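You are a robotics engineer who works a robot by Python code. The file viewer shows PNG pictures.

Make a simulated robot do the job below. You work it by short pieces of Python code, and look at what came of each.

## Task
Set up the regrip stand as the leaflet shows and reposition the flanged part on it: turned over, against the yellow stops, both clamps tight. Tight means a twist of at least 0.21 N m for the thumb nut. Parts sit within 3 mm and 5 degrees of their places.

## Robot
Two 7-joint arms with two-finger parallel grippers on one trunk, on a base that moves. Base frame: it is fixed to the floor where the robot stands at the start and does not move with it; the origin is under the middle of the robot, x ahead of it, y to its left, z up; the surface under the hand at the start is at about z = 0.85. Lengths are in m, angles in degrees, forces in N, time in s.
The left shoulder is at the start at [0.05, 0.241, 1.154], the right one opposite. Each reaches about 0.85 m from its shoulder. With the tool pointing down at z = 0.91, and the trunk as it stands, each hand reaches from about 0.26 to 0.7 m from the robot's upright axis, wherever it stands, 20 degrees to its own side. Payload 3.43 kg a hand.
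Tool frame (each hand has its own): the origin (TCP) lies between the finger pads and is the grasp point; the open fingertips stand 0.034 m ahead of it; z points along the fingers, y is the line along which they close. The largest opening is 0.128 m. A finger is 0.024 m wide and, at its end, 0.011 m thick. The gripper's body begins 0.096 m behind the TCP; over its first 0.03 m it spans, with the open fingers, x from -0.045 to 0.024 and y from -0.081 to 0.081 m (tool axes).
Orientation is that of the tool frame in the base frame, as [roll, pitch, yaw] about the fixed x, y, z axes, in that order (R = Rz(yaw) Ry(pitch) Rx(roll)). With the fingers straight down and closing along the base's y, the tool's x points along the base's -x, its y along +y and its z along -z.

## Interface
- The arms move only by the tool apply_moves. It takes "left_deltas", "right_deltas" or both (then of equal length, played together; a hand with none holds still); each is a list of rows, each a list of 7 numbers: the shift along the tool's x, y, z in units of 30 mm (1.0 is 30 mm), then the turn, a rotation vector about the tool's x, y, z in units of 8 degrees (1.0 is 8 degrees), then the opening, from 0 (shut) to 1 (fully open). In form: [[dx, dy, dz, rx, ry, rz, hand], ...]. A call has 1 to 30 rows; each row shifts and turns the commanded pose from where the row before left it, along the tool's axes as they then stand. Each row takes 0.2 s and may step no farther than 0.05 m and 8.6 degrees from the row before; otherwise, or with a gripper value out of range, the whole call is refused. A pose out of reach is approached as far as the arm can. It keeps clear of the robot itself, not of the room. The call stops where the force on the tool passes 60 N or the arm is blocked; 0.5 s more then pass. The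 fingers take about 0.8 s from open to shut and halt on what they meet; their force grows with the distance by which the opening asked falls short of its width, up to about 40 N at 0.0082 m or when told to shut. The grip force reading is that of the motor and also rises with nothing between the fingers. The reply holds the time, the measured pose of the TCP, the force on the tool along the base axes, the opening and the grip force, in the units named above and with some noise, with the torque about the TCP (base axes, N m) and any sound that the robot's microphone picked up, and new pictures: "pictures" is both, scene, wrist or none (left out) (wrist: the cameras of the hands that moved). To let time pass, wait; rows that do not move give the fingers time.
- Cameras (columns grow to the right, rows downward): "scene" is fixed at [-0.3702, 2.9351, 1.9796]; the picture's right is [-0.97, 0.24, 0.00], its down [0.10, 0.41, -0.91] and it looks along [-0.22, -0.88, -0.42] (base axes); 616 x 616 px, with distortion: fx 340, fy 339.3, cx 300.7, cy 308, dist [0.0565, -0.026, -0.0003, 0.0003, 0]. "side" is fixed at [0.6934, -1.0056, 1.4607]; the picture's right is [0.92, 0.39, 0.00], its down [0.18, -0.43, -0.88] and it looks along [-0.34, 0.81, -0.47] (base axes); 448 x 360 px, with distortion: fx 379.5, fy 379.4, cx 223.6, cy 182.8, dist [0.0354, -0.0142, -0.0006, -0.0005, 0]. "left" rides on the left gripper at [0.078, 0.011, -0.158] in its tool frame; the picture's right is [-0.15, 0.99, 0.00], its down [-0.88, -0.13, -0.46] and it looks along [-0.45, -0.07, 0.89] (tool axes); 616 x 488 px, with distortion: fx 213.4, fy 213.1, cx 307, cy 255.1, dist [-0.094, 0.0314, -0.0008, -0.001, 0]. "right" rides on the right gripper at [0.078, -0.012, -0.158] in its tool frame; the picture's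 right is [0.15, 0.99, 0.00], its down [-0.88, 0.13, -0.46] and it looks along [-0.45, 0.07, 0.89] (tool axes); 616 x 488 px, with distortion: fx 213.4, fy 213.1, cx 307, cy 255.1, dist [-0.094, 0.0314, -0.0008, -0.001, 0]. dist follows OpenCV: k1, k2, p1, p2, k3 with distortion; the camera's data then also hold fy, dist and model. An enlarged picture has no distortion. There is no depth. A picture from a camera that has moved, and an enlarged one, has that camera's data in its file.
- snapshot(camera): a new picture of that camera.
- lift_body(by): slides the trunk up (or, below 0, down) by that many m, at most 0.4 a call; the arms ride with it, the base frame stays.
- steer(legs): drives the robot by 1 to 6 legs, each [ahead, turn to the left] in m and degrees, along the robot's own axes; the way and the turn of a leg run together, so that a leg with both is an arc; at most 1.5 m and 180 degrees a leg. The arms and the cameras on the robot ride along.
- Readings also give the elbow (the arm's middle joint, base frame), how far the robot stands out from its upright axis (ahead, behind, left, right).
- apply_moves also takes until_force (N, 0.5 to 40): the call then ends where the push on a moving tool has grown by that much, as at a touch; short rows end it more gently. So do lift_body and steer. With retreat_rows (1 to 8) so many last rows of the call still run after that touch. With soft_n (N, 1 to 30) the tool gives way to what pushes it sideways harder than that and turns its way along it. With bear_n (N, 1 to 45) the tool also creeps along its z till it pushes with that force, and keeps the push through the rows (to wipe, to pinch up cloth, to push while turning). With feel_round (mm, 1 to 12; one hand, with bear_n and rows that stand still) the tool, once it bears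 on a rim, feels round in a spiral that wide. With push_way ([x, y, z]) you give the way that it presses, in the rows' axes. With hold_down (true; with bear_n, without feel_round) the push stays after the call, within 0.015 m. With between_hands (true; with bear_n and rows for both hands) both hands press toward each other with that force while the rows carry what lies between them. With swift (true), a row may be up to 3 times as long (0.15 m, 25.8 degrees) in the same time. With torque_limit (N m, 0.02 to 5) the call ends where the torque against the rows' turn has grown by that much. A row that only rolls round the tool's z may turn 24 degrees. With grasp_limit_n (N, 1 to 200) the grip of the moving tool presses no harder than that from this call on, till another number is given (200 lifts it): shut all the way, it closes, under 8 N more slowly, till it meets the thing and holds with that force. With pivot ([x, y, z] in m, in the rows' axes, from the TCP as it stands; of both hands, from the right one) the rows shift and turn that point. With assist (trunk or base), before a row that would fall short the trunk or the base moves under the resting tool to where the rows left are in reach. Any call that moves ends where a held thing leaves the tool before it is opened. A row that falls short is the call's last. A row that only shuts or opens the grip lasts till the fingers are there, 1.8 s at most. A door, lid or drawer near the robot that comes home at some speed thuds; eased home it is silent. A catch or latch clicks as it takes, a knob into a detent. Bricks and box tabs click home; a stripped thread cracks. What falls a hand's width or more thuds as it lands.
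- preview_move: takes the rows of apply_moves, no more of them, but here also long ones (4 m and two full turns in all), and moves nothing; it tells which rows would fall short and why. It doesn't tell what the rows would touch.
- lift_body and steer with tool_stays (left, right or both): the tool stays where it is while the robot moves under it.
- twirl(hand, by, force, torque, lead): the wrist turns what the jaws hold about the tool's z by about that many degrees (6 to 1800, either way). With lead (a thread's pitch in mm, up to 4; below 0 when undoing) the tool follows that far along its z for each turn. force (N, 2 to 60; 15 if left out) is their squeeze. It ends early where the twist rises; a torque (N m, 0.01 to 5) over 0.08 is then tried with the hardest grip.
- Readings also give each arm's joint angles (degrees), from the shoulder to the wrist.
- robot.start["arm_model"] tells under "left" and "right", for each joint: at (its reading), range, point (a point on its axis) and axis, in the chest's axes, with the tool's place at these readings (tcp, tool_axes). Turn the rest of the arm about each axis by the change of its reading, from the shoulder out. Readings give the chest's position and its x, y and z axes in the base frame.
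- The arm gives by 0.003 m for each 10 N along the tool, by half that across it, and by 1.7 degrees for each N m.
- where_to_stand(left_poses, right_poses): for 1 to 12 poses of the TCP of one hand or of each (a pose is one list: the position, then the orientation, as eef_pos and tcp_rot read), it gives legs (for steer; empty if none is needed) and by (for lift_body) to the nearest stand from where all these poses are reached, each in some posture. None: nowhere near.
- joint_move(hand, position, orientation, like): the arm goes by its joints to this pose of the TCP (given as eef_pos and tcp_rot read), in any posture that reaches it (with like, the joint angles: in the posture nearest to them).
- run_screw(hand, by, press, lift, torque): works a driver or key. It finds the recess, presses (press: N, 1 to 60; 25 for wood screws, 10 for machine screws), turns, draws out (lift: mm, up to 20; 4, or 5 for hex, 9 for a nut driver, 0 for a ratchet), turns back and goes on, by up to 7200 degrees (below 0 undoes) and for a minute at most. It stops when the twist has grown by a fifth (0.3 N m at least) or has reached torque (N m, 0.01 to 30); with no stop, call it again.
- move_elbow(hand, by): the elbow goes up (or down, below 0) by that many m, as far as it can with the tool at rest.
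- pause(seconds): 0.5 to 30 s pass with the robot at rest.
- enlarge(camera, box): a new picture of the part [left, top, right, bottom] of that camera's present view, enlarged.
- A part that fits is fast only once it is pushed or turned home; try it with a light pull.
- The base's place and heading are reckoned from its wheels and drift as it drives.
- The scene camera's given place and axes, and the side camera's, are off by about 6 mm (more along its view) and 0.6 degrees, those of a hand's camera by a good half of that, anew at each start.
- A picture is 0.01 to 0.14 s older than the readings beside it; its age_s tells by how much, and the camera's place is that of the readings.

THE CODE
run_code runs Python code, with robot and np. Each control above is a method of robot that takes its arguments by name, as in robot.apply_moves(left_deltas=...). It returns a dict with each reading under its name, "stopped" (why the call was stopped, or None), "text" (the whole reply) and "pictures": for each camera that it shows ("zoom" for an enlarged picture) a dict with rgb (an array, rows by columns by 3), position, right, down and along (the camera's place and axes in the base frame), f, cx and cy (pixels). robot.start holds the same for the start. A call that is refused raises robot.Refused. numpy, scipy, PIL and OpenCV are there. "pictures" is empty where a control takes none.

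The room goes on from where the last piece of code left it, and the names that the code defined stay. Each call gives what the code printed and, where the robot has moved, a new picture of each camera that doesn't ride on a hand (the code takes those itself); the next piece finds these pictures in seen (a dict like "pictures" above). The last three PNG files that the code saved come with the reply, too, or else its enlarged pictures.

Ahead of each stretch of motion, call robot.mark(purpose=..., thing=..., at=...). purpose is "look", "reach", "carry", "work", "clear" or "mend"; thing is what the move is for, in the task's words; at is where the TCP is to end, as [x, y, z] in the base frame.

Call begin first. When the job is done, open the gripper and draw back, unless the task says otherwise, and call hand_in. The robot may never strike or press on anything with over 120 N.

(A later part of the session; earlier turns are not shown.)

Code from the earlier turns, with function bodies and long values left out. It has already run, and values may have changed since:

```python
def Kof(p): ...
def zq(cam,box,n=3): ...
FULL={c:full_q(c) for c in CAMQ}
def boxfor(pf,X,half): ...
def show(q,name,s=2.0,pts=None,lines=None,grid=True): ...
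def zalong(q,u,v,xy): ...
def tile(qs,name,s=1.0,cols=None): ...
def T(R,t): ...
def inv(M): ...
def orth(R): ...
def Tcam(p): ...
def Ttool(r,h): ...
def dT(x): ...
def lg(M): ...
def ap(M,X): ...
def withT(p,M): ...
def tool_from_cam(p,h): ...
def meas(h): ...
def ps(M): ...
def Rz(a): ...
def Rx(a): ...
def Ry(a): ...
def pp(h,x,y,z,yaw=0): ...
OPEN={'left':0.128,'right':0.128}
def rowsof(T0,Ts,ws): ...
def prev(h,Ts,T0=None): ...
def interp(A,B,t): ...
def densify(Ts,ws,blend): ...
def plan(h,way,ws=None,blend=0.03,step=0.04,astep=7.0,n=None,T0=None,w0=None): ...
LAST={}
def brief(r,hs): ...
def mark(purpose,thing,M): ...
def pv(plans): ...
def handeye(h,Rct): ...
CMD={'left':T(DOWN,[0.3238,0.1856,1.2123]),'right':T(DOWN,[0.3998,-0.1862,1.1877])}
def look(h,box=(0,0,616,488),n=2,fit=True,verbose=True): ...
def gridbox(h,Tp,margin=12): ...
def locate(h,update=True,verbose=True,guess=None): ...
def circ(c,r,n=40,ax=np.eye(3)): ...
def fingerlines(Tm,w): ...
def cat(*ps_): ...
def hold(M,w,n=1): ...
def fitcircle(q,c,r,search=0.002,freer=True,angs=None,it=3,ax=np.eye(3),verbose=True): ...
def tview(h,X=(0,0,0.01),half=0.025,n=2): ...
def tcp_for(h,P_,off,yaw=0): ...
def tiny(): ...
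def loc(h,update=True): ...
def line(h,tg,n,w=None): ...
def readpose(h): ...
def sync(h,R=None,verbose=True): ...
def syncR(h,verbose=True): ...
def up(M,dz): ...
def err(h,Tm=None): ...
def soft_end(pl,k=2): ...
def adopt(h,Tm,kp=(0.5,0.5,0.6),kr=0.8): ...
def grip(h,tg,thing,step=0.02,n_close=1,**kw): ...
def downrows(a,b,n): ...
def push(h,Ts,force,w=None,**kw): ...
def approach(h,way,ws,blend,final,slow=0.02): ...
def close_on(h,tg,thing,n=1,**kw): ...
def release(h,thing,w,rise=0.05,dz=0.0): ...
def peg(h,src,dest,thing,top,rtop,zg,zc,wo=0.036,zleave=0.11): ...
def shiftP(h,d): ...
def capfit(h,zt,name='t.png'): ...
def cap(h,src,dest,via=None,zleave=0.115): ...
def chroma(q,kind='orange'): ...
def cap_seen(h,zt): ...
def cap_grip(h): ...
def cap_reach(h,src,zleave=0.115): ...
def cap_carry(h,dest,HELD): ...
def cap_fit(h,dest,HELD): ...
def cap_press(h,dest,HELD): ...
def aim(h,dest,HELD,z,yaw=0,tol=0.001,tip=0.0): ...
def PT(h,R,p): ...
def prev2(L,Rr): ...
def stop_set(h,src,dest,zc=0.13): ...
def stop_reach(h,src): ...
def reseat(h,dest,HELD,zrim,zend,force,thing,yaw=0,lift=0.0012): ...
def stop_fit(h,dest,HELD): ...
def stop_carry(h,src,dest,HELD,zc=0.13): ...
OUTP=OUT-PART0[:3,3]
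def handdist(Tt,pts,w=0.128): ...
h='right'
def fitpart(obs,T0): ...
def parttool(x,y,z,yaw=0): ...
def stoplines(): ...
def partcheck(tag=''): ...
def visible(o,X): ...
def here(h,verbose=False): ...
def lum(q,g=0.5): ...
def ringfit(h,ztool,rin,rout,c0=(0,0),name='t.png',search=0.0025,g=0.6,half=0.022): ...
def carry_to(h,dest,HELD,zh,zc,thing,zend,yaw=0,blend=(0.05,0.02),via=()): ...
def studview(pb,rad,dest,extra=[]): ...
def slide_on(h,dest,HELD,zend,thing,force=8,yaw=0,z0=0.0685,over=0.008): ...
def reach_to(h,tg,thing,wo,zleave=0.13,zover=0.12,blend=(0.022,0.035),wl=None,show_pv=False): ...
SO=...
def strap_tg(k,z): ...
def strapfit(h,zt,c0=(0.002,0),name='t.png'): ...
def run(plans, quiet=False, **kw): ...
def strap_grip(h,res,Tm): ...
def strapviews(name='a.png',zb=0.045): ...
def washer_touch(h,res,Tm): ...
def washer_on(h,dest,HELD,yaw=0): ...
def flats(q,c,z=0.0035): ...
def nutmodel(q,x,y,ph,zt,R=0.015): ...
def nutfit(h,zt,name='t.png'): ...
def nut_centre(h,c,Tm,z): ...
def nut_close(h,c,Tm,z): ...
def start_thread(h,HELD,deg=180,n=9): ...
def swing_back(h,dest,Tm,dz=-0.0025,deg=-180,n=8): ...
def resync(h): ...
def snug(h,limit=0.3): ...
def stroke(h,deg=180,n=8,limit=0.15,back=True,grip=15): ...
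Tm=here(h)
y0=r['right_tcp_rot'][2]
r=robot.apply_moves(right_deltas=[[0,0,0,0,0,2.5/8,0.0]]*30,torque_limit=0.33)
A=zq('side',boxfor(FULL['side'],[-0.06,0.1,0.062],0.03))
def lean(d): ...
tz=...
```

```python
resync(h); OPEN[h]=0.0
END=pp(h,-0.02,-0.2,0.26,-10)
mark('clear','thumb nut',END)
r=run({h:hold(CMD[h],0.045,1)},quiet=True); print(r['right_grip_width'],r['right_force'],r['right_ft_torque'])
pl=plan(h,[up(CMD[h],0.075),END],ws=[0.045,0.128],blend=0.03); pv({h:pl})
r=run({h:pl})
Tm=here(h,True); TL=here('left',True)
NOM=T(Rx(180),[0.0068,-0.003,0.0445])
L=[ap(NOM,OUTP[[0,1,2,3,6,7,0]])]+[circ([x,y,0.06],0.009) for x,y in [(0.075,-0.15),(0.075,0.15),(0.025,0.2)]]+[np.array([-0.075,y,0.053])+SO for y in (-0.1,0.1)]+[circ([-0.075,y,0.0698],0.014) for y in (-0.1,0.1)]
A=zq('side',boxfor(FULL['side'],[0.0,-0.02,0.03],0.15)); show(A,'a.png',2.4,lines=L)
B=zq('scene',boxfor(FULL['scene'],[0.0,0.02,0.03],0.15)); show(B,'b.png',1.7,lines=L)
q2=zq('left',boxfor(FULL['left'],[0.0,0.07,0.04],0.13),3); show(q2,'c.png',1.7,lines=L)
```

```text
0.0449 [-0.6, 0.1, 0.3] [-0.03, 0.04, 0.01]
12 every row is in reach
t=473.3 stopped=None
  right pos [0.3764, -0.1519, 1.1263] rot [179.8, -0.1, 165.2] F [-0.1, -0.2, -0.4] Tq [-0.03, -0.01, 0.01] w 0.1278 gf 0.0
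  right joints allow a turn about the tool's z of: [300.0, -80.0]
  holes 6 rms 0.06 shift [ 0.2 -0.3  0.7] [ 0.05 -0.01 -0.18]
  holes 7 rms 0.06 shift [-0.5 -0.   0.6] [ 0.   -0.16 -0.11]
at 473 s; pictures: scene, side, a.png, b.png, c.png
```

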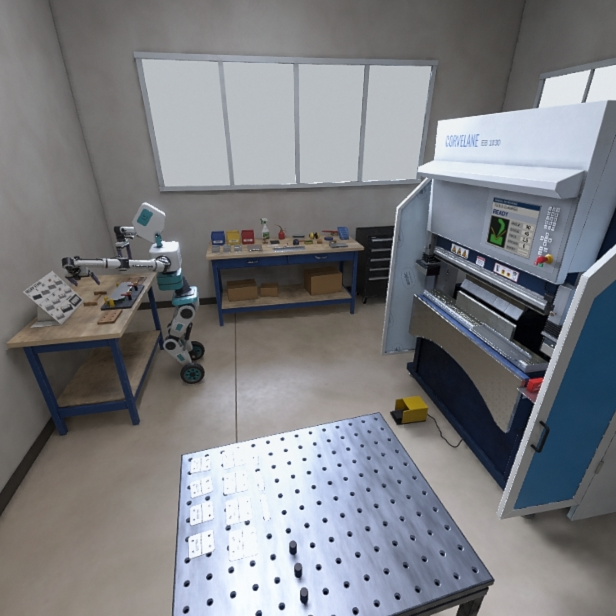

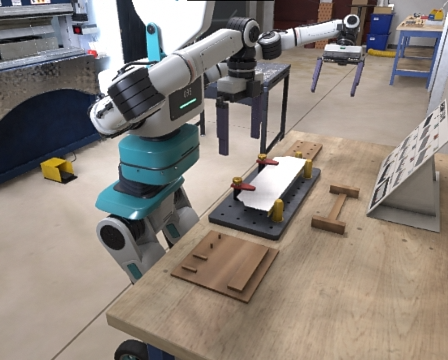

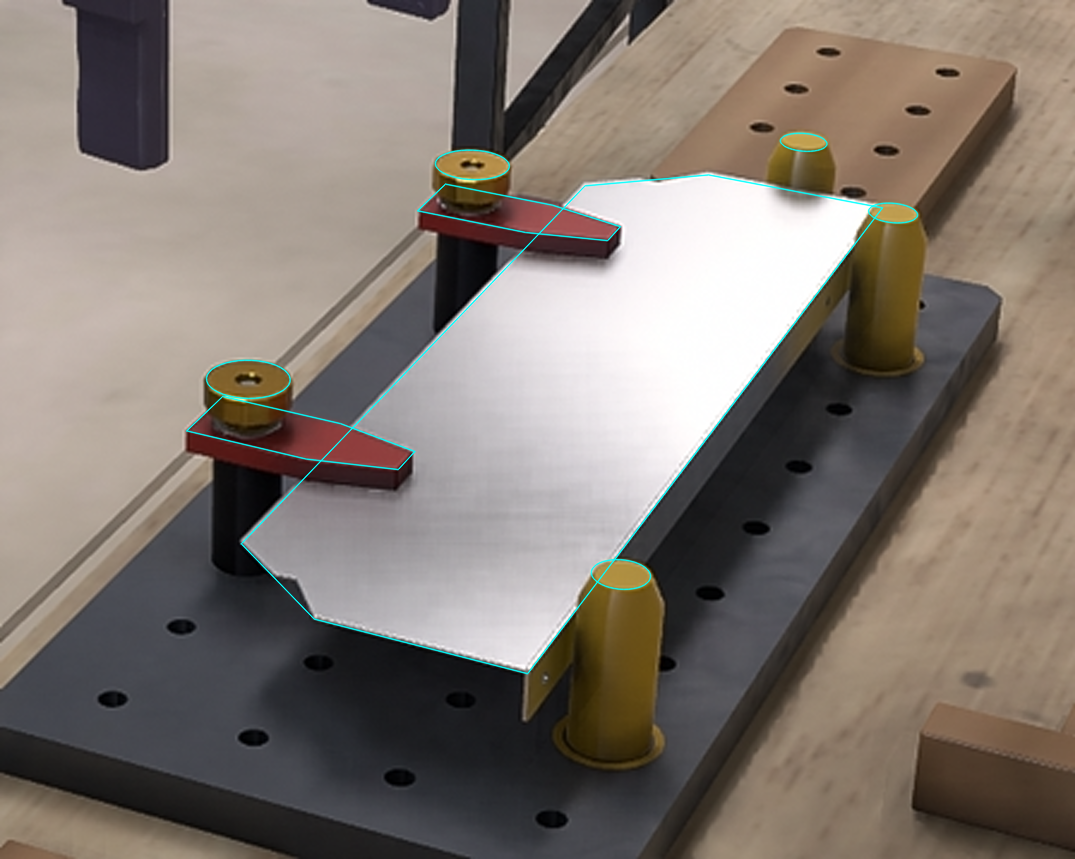

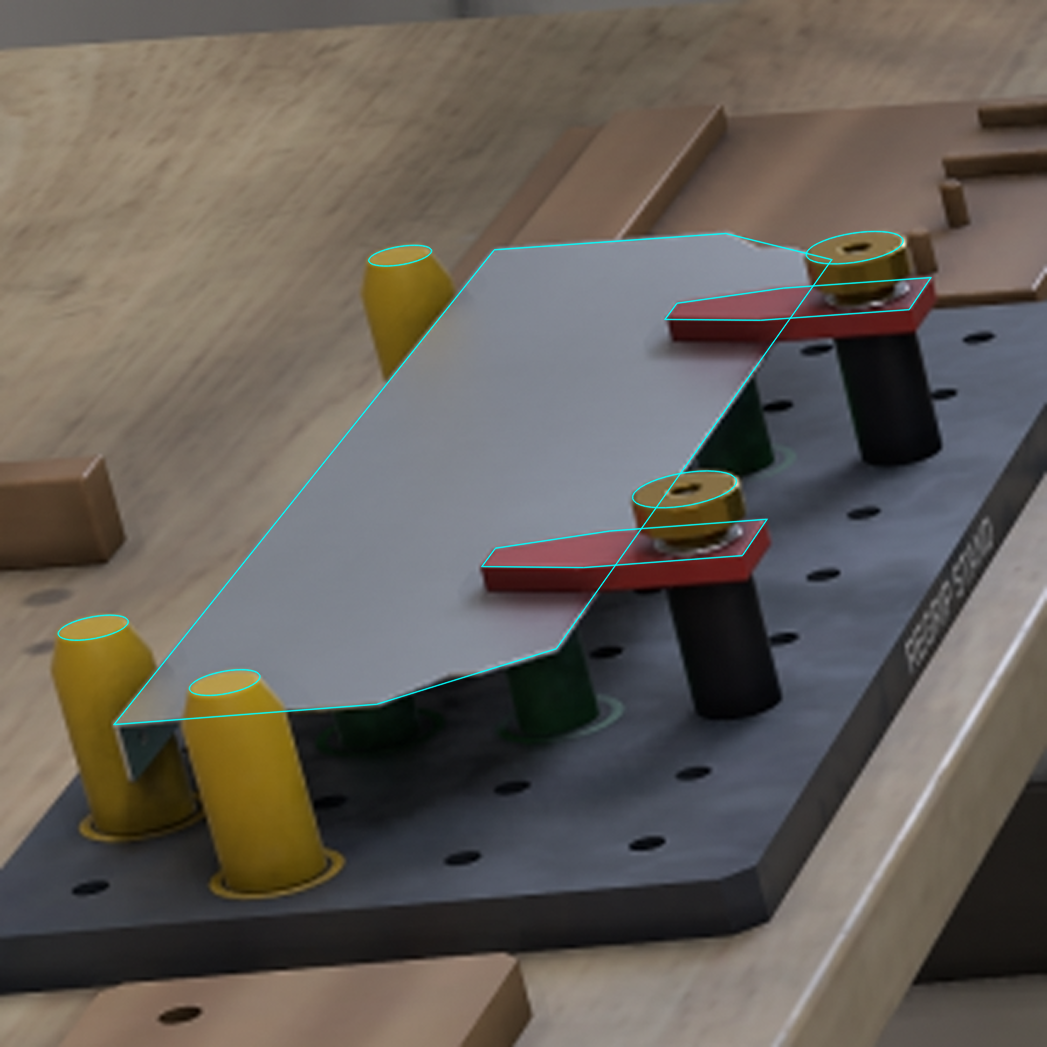

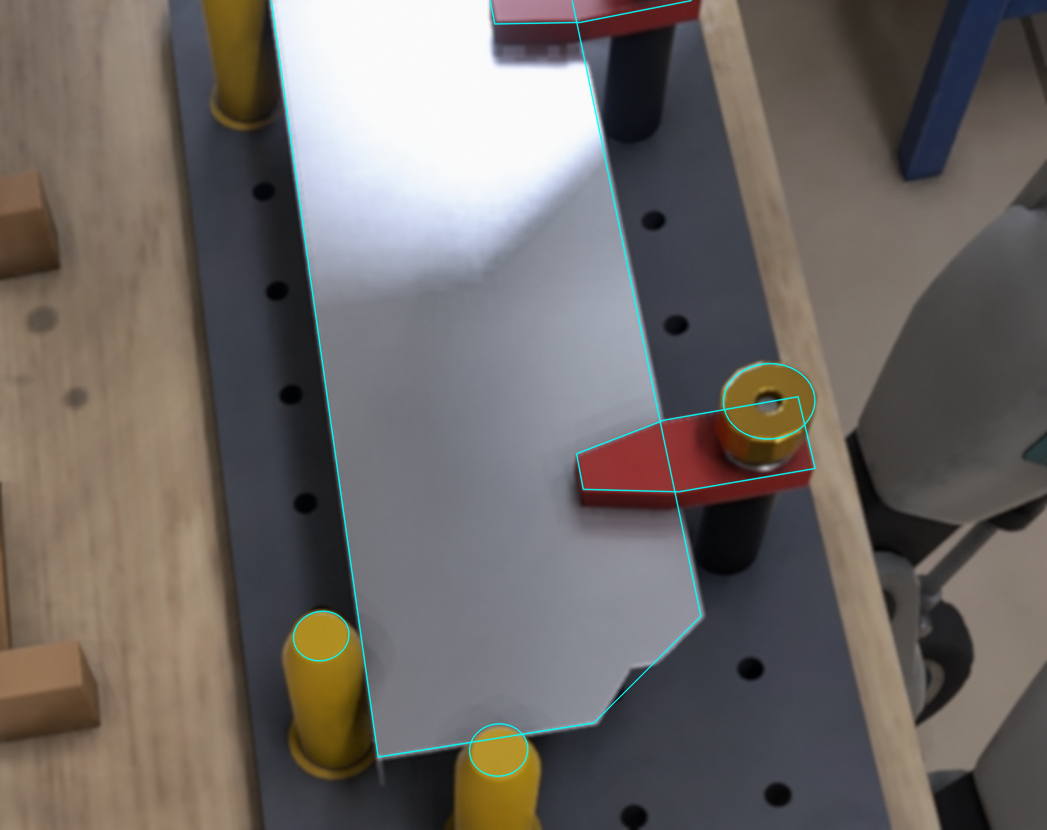

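Request:
hand_in()

```text
Handed in.
```

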